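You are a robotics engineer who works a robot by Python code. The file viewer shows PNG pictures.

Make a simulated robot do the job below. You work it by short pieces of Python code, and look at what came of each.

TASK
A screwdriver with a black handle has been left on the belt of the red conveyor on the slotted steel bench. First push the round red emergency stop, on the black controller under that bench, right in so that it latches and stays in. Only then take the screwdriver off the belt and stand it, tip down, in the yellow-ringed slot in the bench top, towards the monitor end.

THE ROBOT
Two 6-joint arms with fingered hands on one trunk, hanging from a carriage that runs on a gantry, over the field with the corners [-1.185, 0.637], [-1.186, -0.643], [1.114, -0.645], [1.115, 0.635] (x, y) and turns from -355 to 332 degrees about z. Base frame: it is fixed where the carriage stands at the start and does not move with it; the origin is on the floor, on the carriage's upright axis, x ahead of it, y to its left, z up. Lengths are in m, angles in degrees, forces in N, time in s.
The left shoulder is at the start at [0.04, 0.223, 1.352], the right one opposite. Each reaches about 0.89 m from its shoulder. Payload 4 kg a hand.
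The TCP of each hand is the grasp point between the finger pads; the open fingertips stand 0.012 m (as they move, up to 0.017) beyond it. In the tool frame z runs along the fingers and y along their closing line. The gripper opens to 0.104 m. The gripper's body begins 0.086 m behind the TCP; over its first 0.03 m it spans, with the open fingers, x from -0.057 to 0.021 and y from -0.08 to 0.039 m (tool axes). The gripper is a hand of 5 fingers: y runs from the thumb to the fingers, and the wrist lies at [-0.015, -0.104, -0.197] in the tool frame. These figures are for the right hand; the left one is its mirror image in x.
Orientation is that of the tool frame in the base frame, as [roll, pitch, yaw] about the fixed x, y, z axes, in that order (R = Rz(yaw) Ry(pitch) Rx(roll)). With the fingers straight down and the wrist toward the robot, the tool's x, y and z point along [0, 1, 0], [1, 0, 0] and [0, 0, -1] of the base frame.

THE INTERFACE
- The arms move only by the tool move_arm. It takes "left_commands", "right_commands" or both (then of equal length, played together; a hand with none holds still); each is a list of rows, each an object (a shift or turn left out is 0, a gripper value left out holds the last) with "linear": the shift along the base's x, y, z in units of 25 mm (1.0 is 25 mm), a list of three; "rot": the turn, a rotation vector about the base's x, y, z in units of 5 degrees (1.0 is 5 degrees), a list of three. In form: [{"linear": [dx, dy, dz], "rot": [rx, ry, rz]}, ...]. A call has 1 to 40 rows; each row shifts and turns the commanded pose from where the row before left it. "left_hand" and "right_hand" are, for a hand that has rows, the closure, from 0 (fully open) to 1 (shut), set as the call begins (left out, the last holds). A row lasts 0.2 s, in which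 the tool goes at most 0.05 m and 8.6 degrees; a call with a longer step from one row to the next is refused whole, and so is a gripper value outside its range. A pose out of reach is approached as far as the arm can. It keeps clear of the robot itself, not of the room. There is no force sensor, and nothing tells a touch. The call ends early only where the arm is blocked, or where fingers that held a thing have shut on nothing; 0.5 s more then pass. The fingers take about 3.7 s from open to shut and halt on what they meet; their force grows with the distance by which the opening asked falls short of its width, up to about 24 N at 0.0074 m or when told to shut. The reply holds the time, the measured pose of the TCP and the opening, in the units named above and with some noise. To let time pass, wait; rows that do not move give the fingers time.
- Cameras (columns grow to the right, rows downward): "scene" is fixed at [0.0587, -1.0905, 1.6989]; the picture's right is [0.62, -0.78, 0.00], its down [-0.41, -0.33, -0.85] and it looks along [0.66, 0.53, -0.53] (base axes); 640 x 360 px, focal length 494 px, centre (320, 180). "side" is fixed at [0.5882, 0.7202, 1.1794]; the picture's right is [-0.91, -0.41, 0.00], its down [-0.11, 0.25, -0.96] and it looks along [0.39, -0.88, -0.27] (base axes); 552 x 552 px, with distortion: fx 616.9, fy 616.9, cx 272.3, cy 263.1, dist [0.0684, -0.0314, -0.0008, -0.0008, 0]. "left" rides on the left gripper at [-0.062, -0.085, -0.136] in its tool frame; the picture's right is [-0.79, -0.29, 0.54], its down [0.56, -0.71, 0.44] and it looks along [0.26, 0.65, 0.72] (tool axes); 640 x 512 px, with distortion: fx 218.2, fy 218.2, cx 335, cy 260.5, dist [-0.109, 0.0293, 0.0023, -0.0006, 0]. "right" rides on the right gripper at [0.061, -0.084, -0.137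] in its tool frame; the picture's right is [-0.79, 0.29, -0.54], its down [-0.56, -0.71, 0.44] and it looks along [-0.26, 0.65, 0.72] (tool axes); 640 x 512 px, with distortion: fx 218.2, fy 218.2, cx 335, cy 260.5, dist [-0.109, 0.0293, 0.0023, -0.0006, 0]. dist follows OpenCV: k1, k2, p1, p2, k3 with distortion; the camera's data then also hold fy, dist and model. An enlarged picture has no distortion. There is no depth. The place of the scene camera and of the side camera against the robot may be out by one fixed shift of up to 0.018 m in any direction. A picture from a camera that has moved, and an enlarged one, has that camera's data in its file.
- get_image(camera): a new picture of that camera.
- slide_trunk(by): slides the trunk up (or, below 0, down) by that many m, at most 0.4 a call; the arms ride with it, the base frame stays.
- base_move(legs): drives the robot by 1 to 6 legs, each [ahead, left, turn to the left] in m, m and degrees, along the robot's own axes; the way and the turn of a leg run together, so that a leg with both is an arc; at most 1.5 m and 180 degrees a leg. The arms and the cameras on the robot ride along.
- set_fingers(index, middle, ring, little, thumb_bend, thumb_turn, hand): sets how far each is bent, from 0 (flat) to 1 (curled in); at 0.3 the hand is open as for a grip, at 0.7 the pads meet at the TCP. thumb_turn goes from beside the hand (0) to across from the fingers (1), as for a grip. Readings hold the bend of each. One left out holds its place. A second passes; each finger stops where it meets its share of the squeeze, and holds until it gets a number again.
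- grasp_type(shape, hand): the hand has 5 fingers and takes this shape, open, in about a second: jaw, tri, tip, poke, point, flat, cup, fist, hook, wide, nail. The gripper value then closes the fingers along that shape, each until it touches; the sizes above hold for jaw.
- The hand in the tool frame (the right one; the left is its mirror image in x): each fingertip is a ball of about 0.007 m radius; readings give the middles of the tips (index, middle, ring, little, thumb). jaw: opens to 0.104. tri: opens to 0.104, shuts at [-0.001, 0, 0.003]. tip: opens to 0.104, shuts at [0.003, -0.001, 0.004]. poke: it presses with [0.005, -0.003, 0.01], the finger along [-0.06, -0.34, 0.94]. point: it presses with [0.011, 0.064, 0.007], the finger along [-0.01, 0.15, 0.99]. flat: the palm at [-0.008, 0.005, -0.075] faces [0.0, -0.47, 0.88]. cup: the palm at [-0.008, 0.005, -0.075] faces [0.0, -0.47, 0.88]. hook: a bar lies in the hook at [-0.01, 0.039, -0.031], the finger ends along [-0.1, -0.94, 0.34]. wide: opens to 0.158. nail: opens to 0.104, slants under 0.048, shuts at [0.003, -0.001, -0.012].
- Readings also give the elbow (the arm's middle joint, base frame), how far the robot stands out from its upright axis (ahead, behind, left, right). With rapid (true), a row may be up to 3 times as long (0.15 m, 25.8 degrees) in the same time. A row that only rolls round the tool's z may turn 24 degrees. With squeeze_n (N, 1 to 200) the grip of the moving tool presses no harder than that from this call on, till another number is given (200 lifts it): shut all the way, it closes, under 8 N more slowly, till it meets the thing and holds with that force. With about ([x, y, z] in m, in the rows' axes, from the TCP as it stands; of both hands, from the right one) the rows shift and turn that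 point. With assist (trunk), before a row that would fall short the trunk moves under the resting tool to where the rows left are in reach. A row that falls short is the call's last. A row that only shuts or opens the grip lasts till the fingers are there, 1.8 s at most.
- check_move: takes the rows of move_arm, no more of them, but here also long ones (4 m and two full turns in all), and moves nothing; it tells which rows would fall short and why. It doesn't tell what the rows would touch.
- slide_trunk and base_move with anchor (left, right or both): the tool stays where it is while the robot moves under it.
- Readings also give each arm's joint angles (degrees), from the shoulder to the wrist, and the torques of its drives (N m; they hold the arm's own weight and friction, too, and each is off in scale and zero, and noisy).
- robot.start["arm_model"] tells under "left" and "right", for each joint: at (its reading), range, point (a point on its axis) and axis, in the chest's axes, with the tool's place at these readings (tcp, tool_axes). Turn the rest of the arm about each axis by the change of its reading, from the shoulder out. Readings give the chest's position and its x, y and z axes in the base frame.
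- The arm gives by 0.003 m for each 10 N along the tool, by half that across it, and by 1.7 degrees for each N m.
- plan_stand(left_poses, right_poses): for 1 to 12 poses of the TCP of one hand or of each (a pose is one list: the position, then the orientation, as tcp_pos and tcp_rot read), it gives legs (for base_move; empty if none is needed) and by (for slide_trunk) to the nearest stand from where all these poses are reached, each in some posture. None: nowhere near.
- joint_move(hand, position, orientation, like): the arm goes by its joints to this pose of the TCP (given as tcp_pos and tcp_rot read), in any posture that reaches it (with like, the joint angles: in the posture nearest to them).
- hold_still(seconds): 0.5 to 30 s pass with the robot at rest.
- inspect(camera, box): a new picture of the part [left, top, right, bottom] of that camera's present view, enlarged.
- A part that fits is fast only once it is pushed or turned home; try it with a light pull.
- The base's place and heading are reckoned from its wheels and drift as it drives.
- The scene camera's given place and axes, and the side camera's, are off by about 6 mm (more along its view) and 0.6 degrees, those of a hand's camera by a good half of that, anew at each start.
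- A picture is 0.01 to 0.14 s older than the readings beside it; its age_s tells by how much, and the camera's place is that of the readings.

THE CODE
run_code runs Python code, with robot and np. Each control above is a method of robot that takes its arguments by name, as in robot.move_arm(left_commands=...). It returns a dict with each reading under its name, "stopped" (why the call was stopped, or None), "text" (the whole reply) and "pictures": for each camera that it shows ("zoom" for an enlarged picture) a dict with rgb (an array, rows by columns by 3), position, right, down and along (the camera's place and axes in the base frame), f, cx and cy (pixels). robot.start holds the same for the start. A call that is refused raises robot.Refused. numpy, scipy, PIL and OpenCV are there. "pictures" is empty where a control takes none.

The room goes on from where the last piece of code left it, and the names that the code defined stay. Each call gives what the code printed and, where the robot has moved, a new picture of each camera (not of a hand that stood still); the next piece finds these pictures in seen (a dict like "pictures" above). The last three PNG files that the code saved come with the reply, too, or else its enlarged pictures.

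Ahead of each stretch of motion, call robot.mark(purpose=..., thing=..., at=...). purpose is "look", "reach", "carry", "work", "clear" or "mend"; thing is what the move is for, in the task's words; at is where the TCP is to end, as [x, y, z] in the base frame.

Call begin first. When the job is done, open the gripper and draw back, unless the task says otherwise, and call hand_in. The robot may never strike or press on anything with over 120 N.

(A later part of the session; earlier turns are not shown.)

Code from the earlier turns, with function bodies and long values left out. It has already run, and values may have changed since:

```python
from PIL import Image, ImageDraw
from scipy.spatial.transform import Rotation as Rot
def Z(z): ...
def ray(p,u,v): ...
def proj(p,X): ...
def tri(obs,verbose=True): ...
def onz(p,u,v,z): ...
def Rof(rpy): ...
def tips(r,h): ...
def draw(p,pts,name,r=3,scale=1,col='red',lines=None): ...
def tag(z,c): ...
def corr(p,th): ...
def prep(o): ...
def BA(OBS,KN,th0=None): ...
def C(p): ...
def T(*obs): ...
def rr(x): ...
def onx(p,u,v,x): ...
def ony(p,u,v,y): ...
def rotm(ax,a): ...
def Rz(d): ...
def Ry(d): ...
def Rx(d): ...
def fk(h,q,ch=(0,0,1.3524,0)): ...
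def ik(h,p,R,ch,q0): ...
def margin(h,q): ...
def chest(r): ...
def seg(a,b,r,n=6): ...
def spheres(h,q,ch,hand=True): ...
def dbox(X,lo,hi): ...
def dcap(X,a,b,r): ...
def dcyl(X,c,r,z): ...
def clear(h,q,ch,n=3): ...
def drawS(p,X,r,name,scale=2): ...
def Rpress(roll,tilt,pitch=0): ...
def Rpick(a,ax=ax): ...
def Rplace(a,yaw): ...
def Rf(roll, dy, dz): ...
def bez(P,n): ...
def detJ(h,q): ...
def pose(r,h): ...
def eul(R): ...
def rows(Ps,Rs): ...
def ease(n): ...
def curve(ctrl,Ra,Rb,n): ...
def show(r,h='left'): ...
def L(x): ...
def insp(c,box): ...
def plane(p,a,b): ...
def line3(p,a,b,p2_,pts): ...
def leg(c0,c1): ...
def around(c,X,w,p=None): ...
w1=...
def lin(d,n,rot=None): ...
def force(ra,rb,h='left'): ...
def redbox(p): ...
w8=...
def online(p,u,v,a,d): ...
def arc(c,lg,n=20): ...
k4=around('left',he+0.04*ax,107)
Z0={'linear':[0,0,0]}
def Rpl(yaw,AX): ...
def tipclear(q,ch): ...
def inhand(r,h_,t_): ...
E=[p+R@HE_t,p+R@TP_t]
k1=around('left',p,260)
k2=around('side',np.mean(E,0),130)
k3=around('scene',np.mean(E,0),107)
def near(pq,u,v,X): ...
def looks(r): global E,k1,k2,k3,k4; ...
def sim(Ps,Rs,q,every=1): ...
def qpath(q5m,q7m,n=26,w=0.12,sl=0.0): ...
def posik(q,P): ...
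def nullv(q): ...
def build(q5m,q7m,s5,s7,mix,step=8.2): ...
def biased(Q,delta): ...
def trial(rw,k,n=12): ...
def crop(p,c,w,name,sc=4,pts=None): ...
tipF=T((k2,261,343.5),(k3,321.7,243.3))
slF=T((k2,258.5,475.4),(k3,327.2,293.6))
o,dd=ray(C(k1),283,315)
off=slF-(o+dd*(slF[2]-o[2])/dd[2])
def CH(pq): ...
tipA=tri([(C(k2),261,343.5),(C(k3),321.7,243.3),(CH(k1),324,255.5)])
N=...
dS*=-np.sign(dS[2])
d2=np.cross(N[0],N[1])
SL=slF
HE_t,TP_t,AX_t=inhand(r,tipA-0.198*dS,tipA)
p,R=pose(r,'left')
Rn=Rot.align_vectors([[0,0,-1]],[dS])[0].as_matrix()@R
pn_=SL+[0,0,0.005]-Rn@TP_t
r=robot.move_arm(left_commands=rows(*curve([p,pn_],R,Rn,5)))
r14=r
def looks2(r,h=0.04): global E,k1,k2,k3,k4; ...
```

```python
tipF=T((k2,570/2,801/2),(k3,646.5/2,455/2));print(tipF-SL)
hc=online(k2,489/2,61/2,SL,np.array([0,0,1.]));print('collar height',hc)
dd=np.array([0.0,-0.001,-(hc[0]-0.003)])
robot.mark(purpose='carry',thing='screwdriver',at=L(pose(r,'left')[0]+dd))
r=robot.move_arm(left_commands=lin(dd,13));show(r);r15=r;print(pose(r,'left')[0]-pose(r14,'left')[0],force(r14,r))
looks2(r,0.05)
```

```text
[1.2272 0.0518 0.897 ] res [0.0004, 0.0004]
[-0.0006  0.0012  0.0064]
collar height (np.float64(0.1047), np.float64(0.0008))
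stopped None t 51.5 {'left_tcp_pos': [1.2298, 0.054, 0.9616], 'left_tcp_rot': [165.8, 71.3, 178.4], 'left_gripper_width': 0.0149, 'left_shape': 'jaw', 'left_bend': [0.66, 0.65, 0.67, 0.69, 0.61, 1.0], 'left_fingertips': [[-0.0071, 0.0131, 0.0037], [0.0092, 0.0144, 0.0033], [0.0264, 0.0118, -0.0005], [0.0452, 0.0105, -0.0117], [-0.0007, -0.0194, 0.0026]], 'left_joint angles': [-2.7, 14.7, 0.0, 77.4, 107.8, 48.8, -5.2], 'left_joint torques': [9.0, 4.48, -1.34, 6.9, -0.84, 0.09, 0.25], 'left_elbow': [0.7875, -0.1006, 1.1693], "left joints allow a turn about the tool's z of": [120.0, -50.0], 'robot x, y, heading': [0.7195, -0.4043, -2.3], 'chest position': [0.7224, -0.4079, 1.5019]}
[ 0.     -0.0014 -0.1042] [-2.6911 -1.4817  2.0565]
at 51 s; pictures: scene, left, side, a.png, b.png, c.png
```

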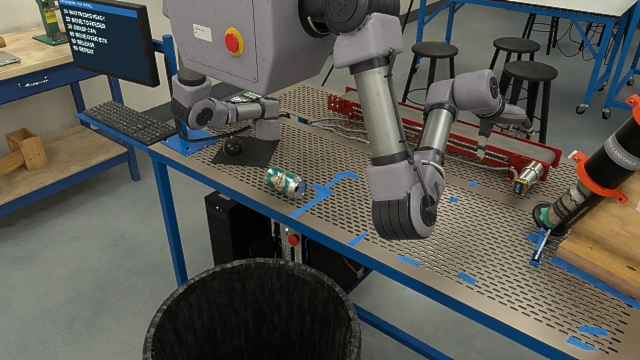

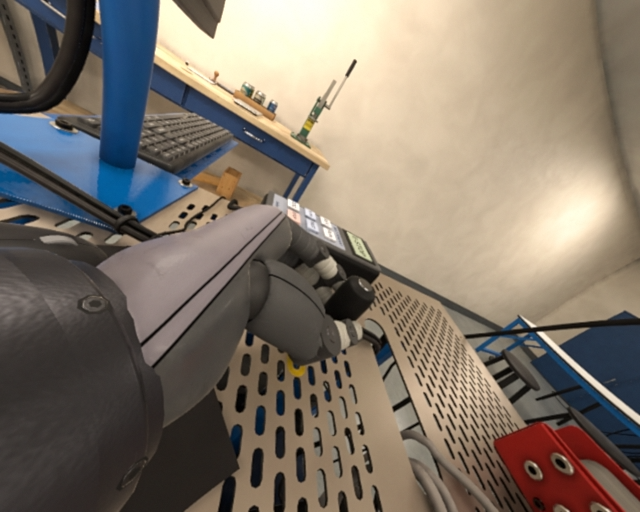

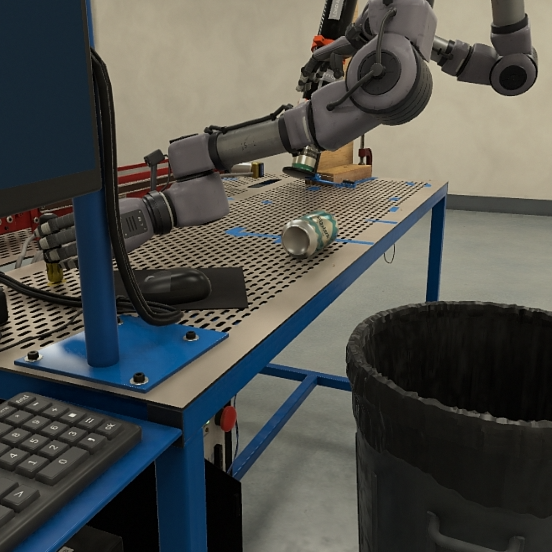

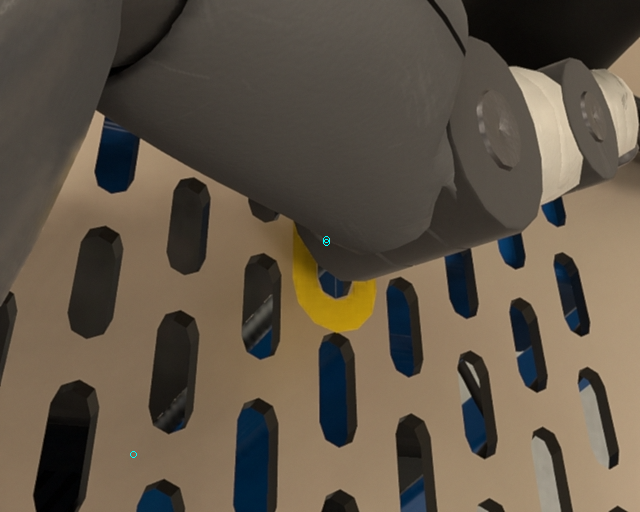

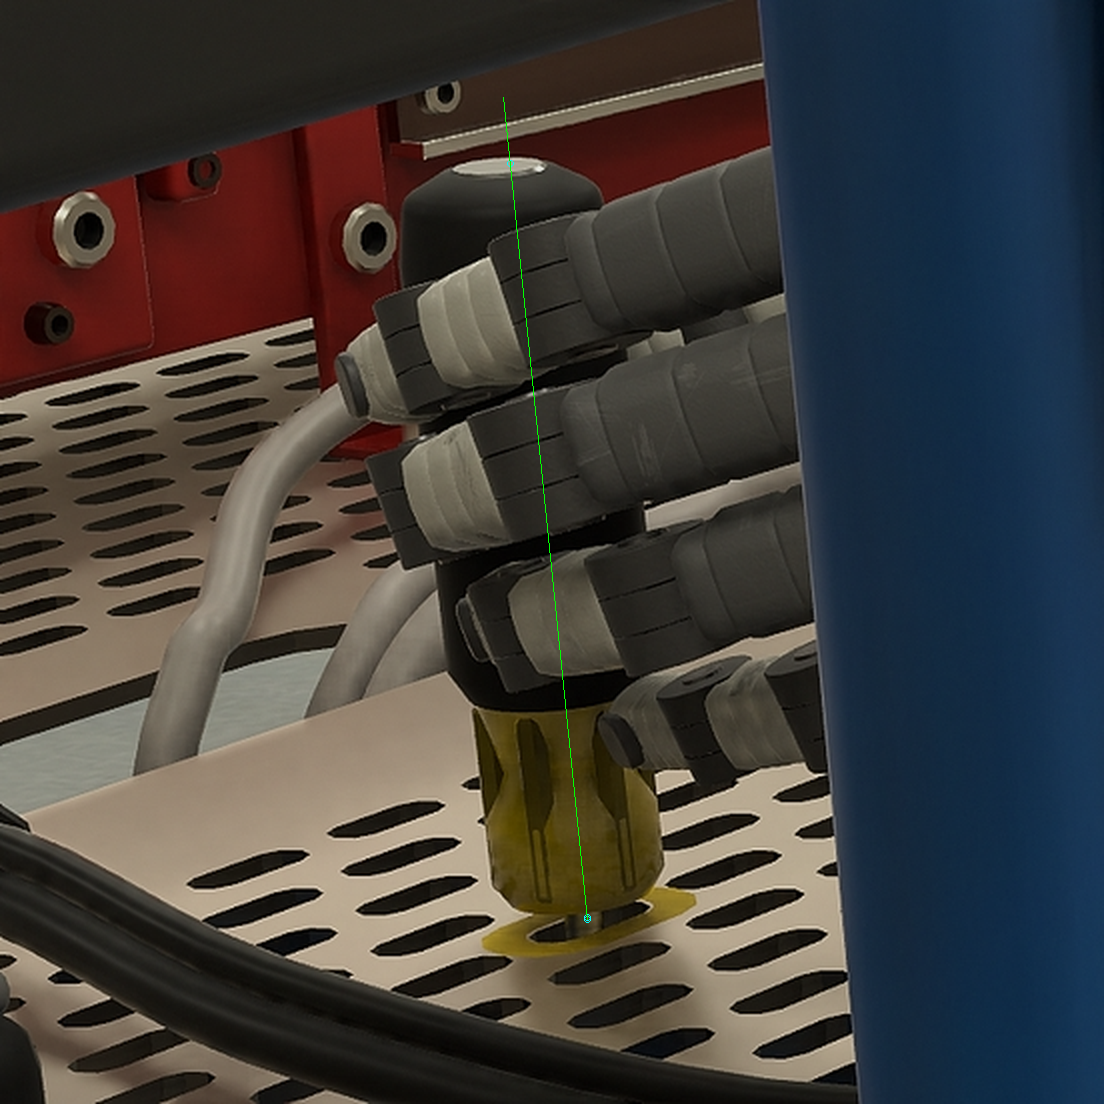

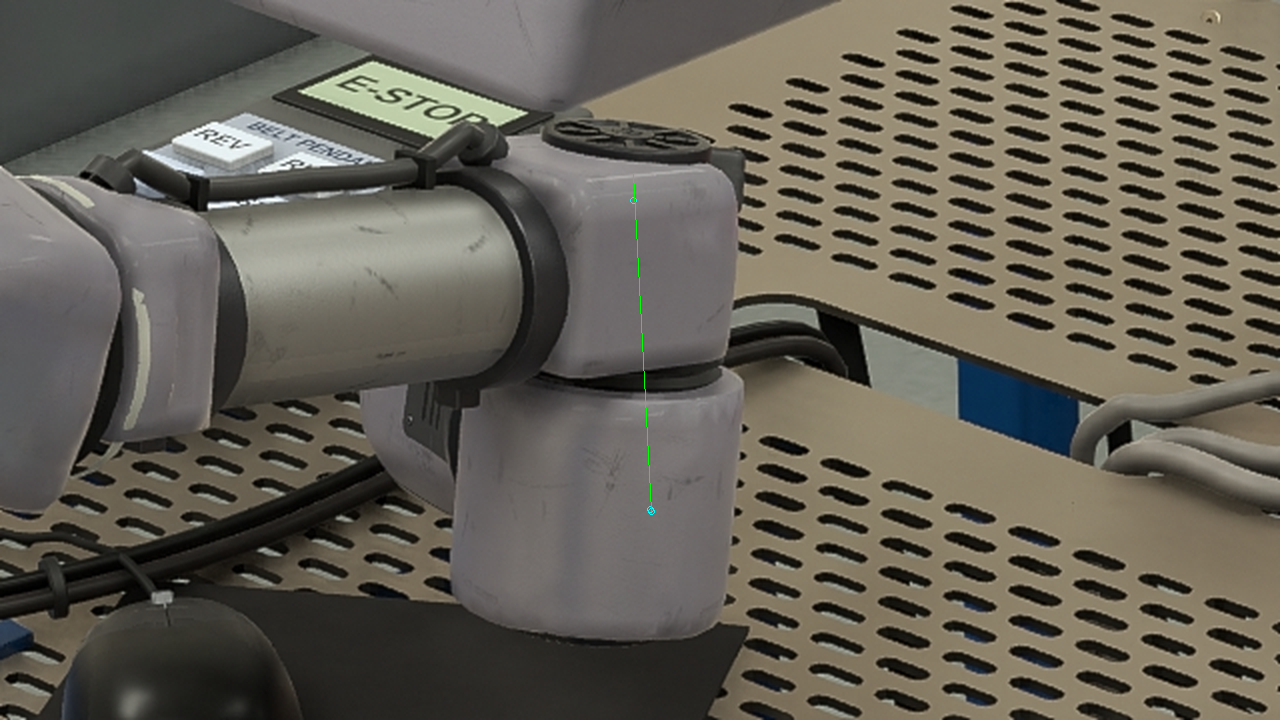

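```python
r=robot.move_arm(left_commands=lin([0,0,-0.003],2));r16=r;print(pose(r,'left')[0],force(r15,r))
kk=around('side',SL+[0,0,0.05],100)
p,R=pose(r,'left');BACK=p-0.11*R[:,2]+[0,-0.02,0.10]
robot.mark(purpose='clear',thing='screwdriver',at=L(BACK))
r=robot.move_arm(left_commands=[Z0],left_hand=0.38);show(r);r17=r
looks2(r,0.05);draw(C(kk),None,'c.png',scale=1);draw(C(k4),None,'a.png')
```

```text
[1.2305 0.0549 0.9598] [-0.1984  0.0147 -0.1378]
stopped None t 54.0 {'left_tcp_pos': [1.2305, 0.0549, 0.9598], 'left_tcp_rot': [165.8, 71.3, 178.4], 'left_gripper_width': 0.0637, 'left_shape': 'jaw', 'left_bend': [0.45, 0.45, 0.45, 0.45, 0.46, 0.99], 'left_fingertips': [[-0.0085, 0.0395, 0.0045], [0.0102, 0.039, 0.0044], [0.0291, 0.0401, -0.0009], [0.051, 0.0391, -0.0117], [-0.0001, -0.0403, 0.0038]], 'left_joint angles': [-2.4, 14.5, 0.0, 76.7, 107.2, 48.6, -4.6], 'left_joint torques': [8.17, 4.52, -1.2, 6.77, -0.65, 0.17, 0.13], 'left_elbow': [0.792, -0.1025, 1.1698], "left joints allow a turn about the tool's z of": [80.0, -50.0], 'robot x, y, heading': [0.7195, -0.4043, -2.3], 'chest position': [0.7225, -0.4079, 1.5019]}
at 54 s; pictures: scene, left, side, b.png, c.png, a.png
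```

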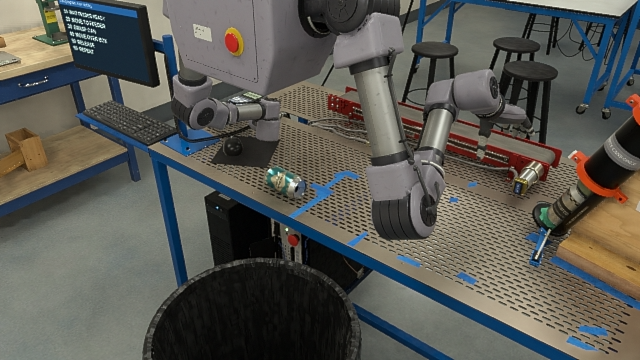

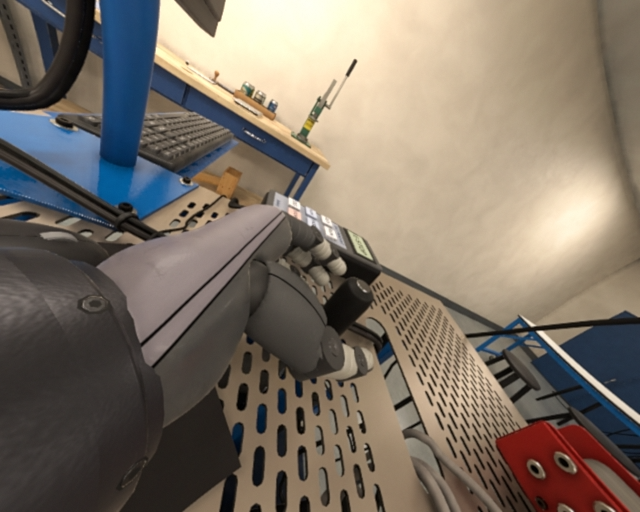

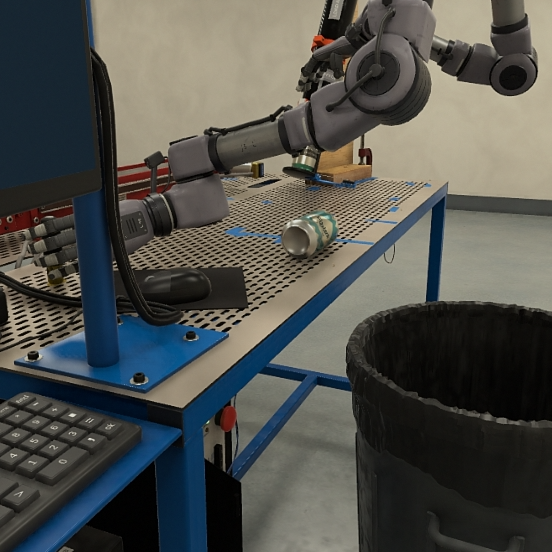

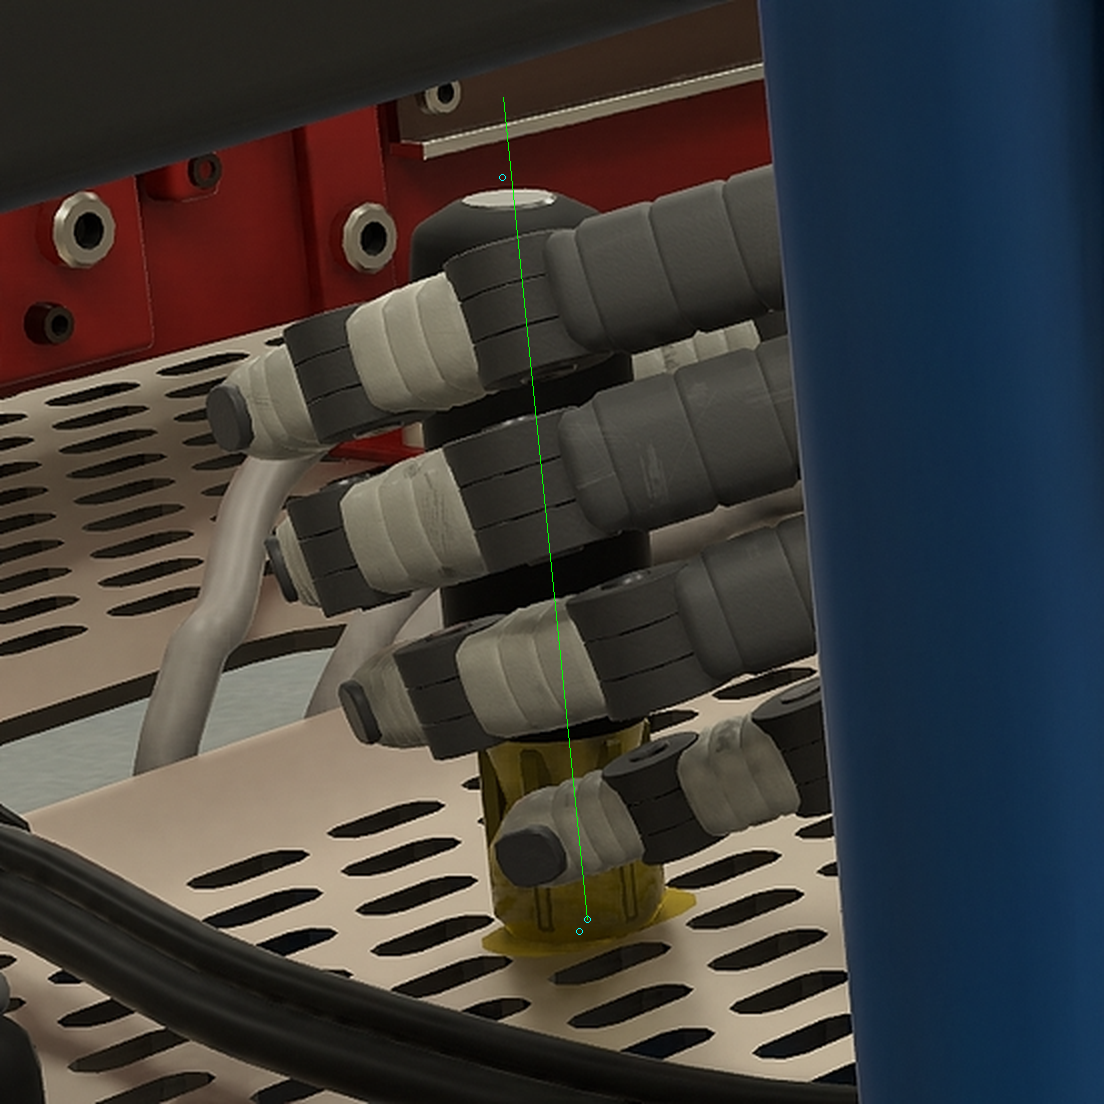

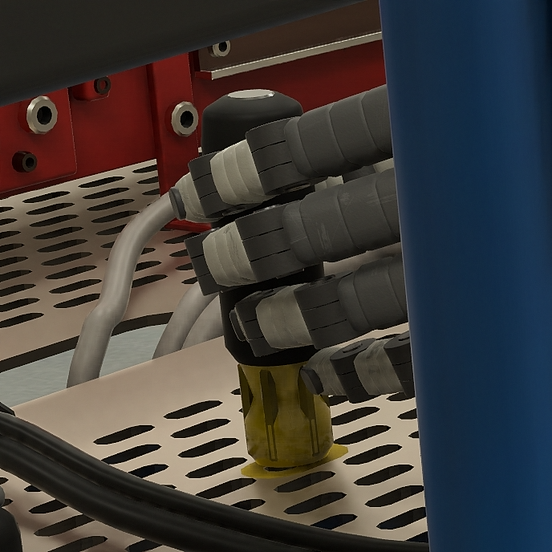

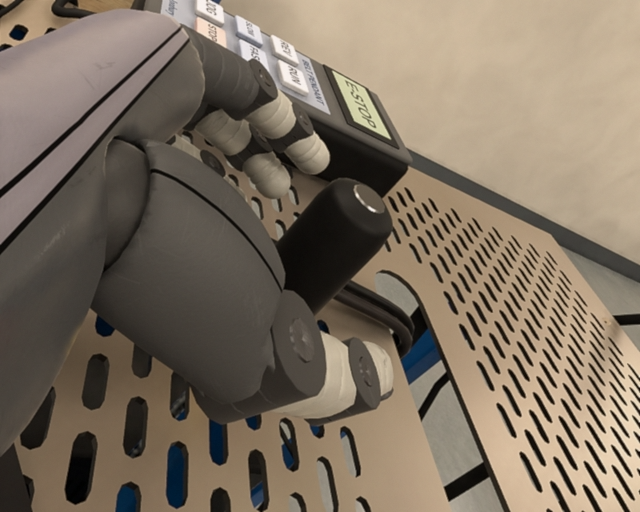

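```python
p,R=pose(r,'left');BACK=np.array([1.15,0.02,1.125])
Ps,Rs=curve([p,p-0.06*R[:,2]+[0,0,0.035],BACK],R,R,9)
q=r['left_joint angles']
for P_,R_ in zip(Ps,Rs):
    q,e=ik('left',P_,R_,chest(r),q);X=P_+np.array(r['left_fingertips'])@R_.T
    print(P_,np.round(q),round(e,4),clear('left',q,chest(r),1),round(dcap(X,SL,SL+[0,0,0.09],0.013).min()-0.008,3))
rw=rows(Ps,Rs);tx=robot.check_move(left_commands=rw)['text'];print(tx)
if 'every row' in tx:
    robot.mark(purpose='clear',thing='screwdriver',at=L(BACK))
    r=robot.move_arm(left_commands=rw,left_hand=0.0);show(r)
    f1=around('side',SL+[0,0,0.05],110);f2=around('scene',SL+[0,0,0.05],160);f3=insp('side',[190,370,300,480]);print(redbox(f3),redbox(w8),redbox(w1))
    draw(C(f1),None,'a.png',lines=[[SL,SL+[0,0,0.11]]]);draw(C(f2),None,'b.png');draw(C(f3),None,'c.png')
```

```text
[1.2305 0.0549 0.9598] [ -3.  15.   0.  77. 107.  49.  -5.] 0.0 [('bench', 0.035, 22)] 0.016
[1.2238 0.0533 0.9666] [ -4.  15.   0.  80. 109.  50.  -6.] 0.0 [('bench', 0.042, 22)] 0.016
[1.2135 0.0505 0.9784] [ -7.  16.   0.  85. 112.  51.  -9.] 0.0 [('mouse', 0.046, 22)] 0.018
[1.2013 0.0467 0.9951] [-11.  17.   0.  91. 115.  53. -12.] 0.0 [('mouse', 0.051, 22)] 0.025
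[1.1887 0.0421 1.0161] [-14.  18.   0.  98. 118.  56. -15.] 0.0 [('mouse', 0.064, 22)] 0.041
[1.1769 0.037  1.0404] [-17.  20.   0. 105. 121.  59. -19.] 0.0 [('mouse', 0.083, 22)] 0.061
[1.1667 0.0317 1.0661] [-20.  22.   0. 112. 124.  62. -22.] 0.0 [('mouse', 0.107, 22)] 0.081
[1.1588 0.0267 1.0908] [-22.  24.   0. 118. 127.  66. -24.] 0.0 [('mouse', 0.131, 22)] 0.103
[1.1532 0.0226 1.1116] [-23.  26.   0. 122. 129.  69. -26.] 0.0 [('mouse', 0.151, 22)] 0.121
[1.15  0.02  1.125] [-24.  27.   0. 125. 130.  71. -27.] 0.0 [('mouse', 0.164, 22)] 0.132
every row is in reach
left fingertips at the last pose, as now bent (base frame): [[1.148, 0.058, 1.134], [1.142, 0.058, 1.116], [1.132, 0.058, 1.1], [1.114, 0.055, 1.082], [1.161, -0.019, 1.12]]
stopped None t 56.3 {'left_tcp_pos': [1.1479, 0.0191, 1.1251], 'left_tcp_rot': [165.9, 71.2, 178.4], 'left_gripper_width': 0.0986, 'left_shape': 'jaw', 'left_bend': [0.3, 0.3, 0.3, 0.33, 0.33, 0.98], 'left_fingertips': [[-0.0114, 0.0581, 0.003], [0.0102, 0.06, 0.0037], [0.0308, 0.0589, -0.0002], [0.0543, 0.0524, -0.0174], [-0.0001, -0.0592, 0.0023]], 'left_joint angles': [-24.0, 27.3, 0.0, 125.0, 130.2, 71.1, -27.3], 'left_joint torques': [3.4, 4.98, -1.2, 6.4, -0.75, -0.38, 0.2], 'left_elbow': [0.6807, -0.0284, 1.2072], "left joints allow a turn about the tool's z of": [170.0, -30.0], 'robot x, y, heading': [0.7195, -0.4043, -2.3], 'chest position': [0.7225, -0.4079, 1.5019]}
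(array([ 154,  182,   77,  128, 7287], dtype=int32), array([191.7527, 244.1634])) (array([ 154,  183,   76,  127, 7052], dtype=int32), array([192.1225, 243.6103])) (array([ 172,  188,   76,  127, 7288], dtype=int32), array([209.2917, 249.4549]))
at 56 s; pictures: scene, left, side, a.png, b.png, c.png
```

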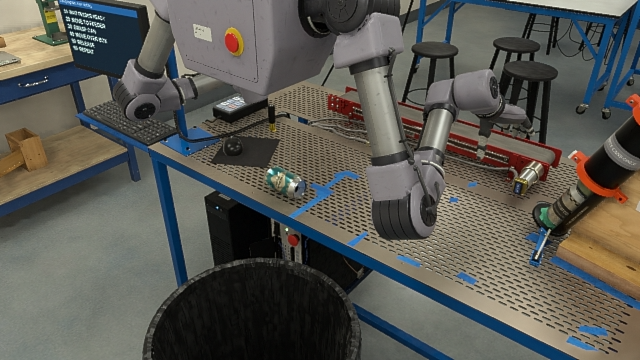

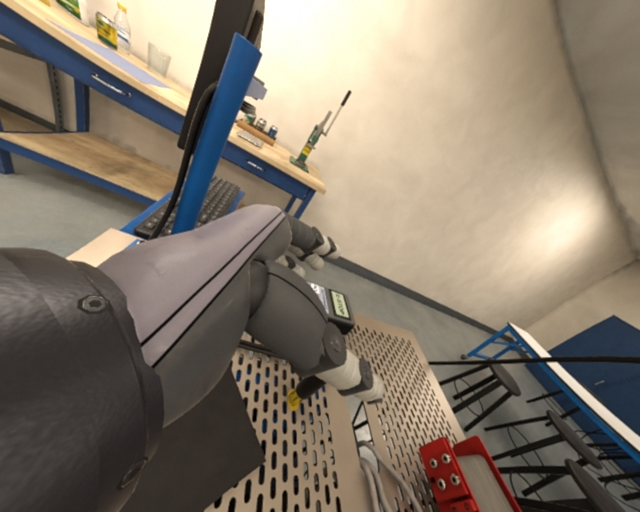

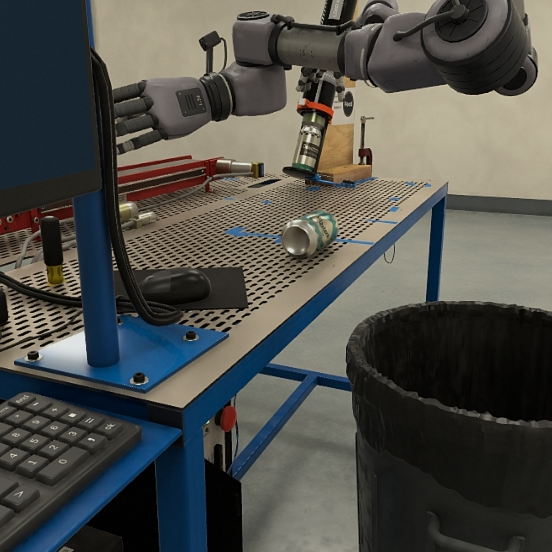

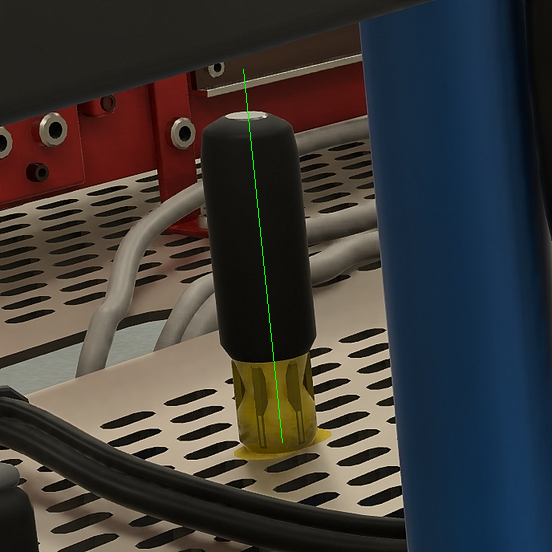

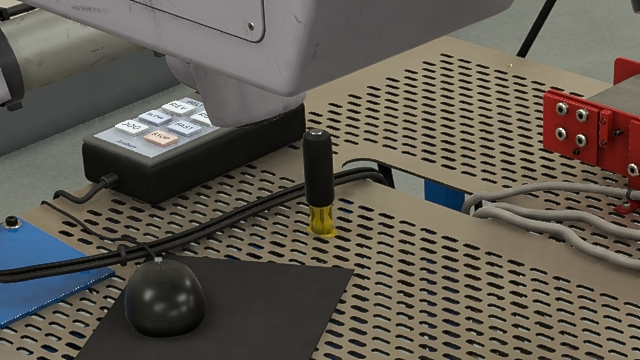

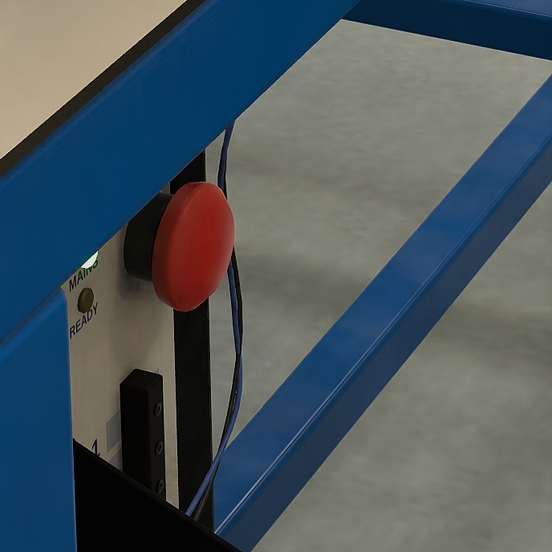

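Request:
hand_in()

```text
Handed in.
```

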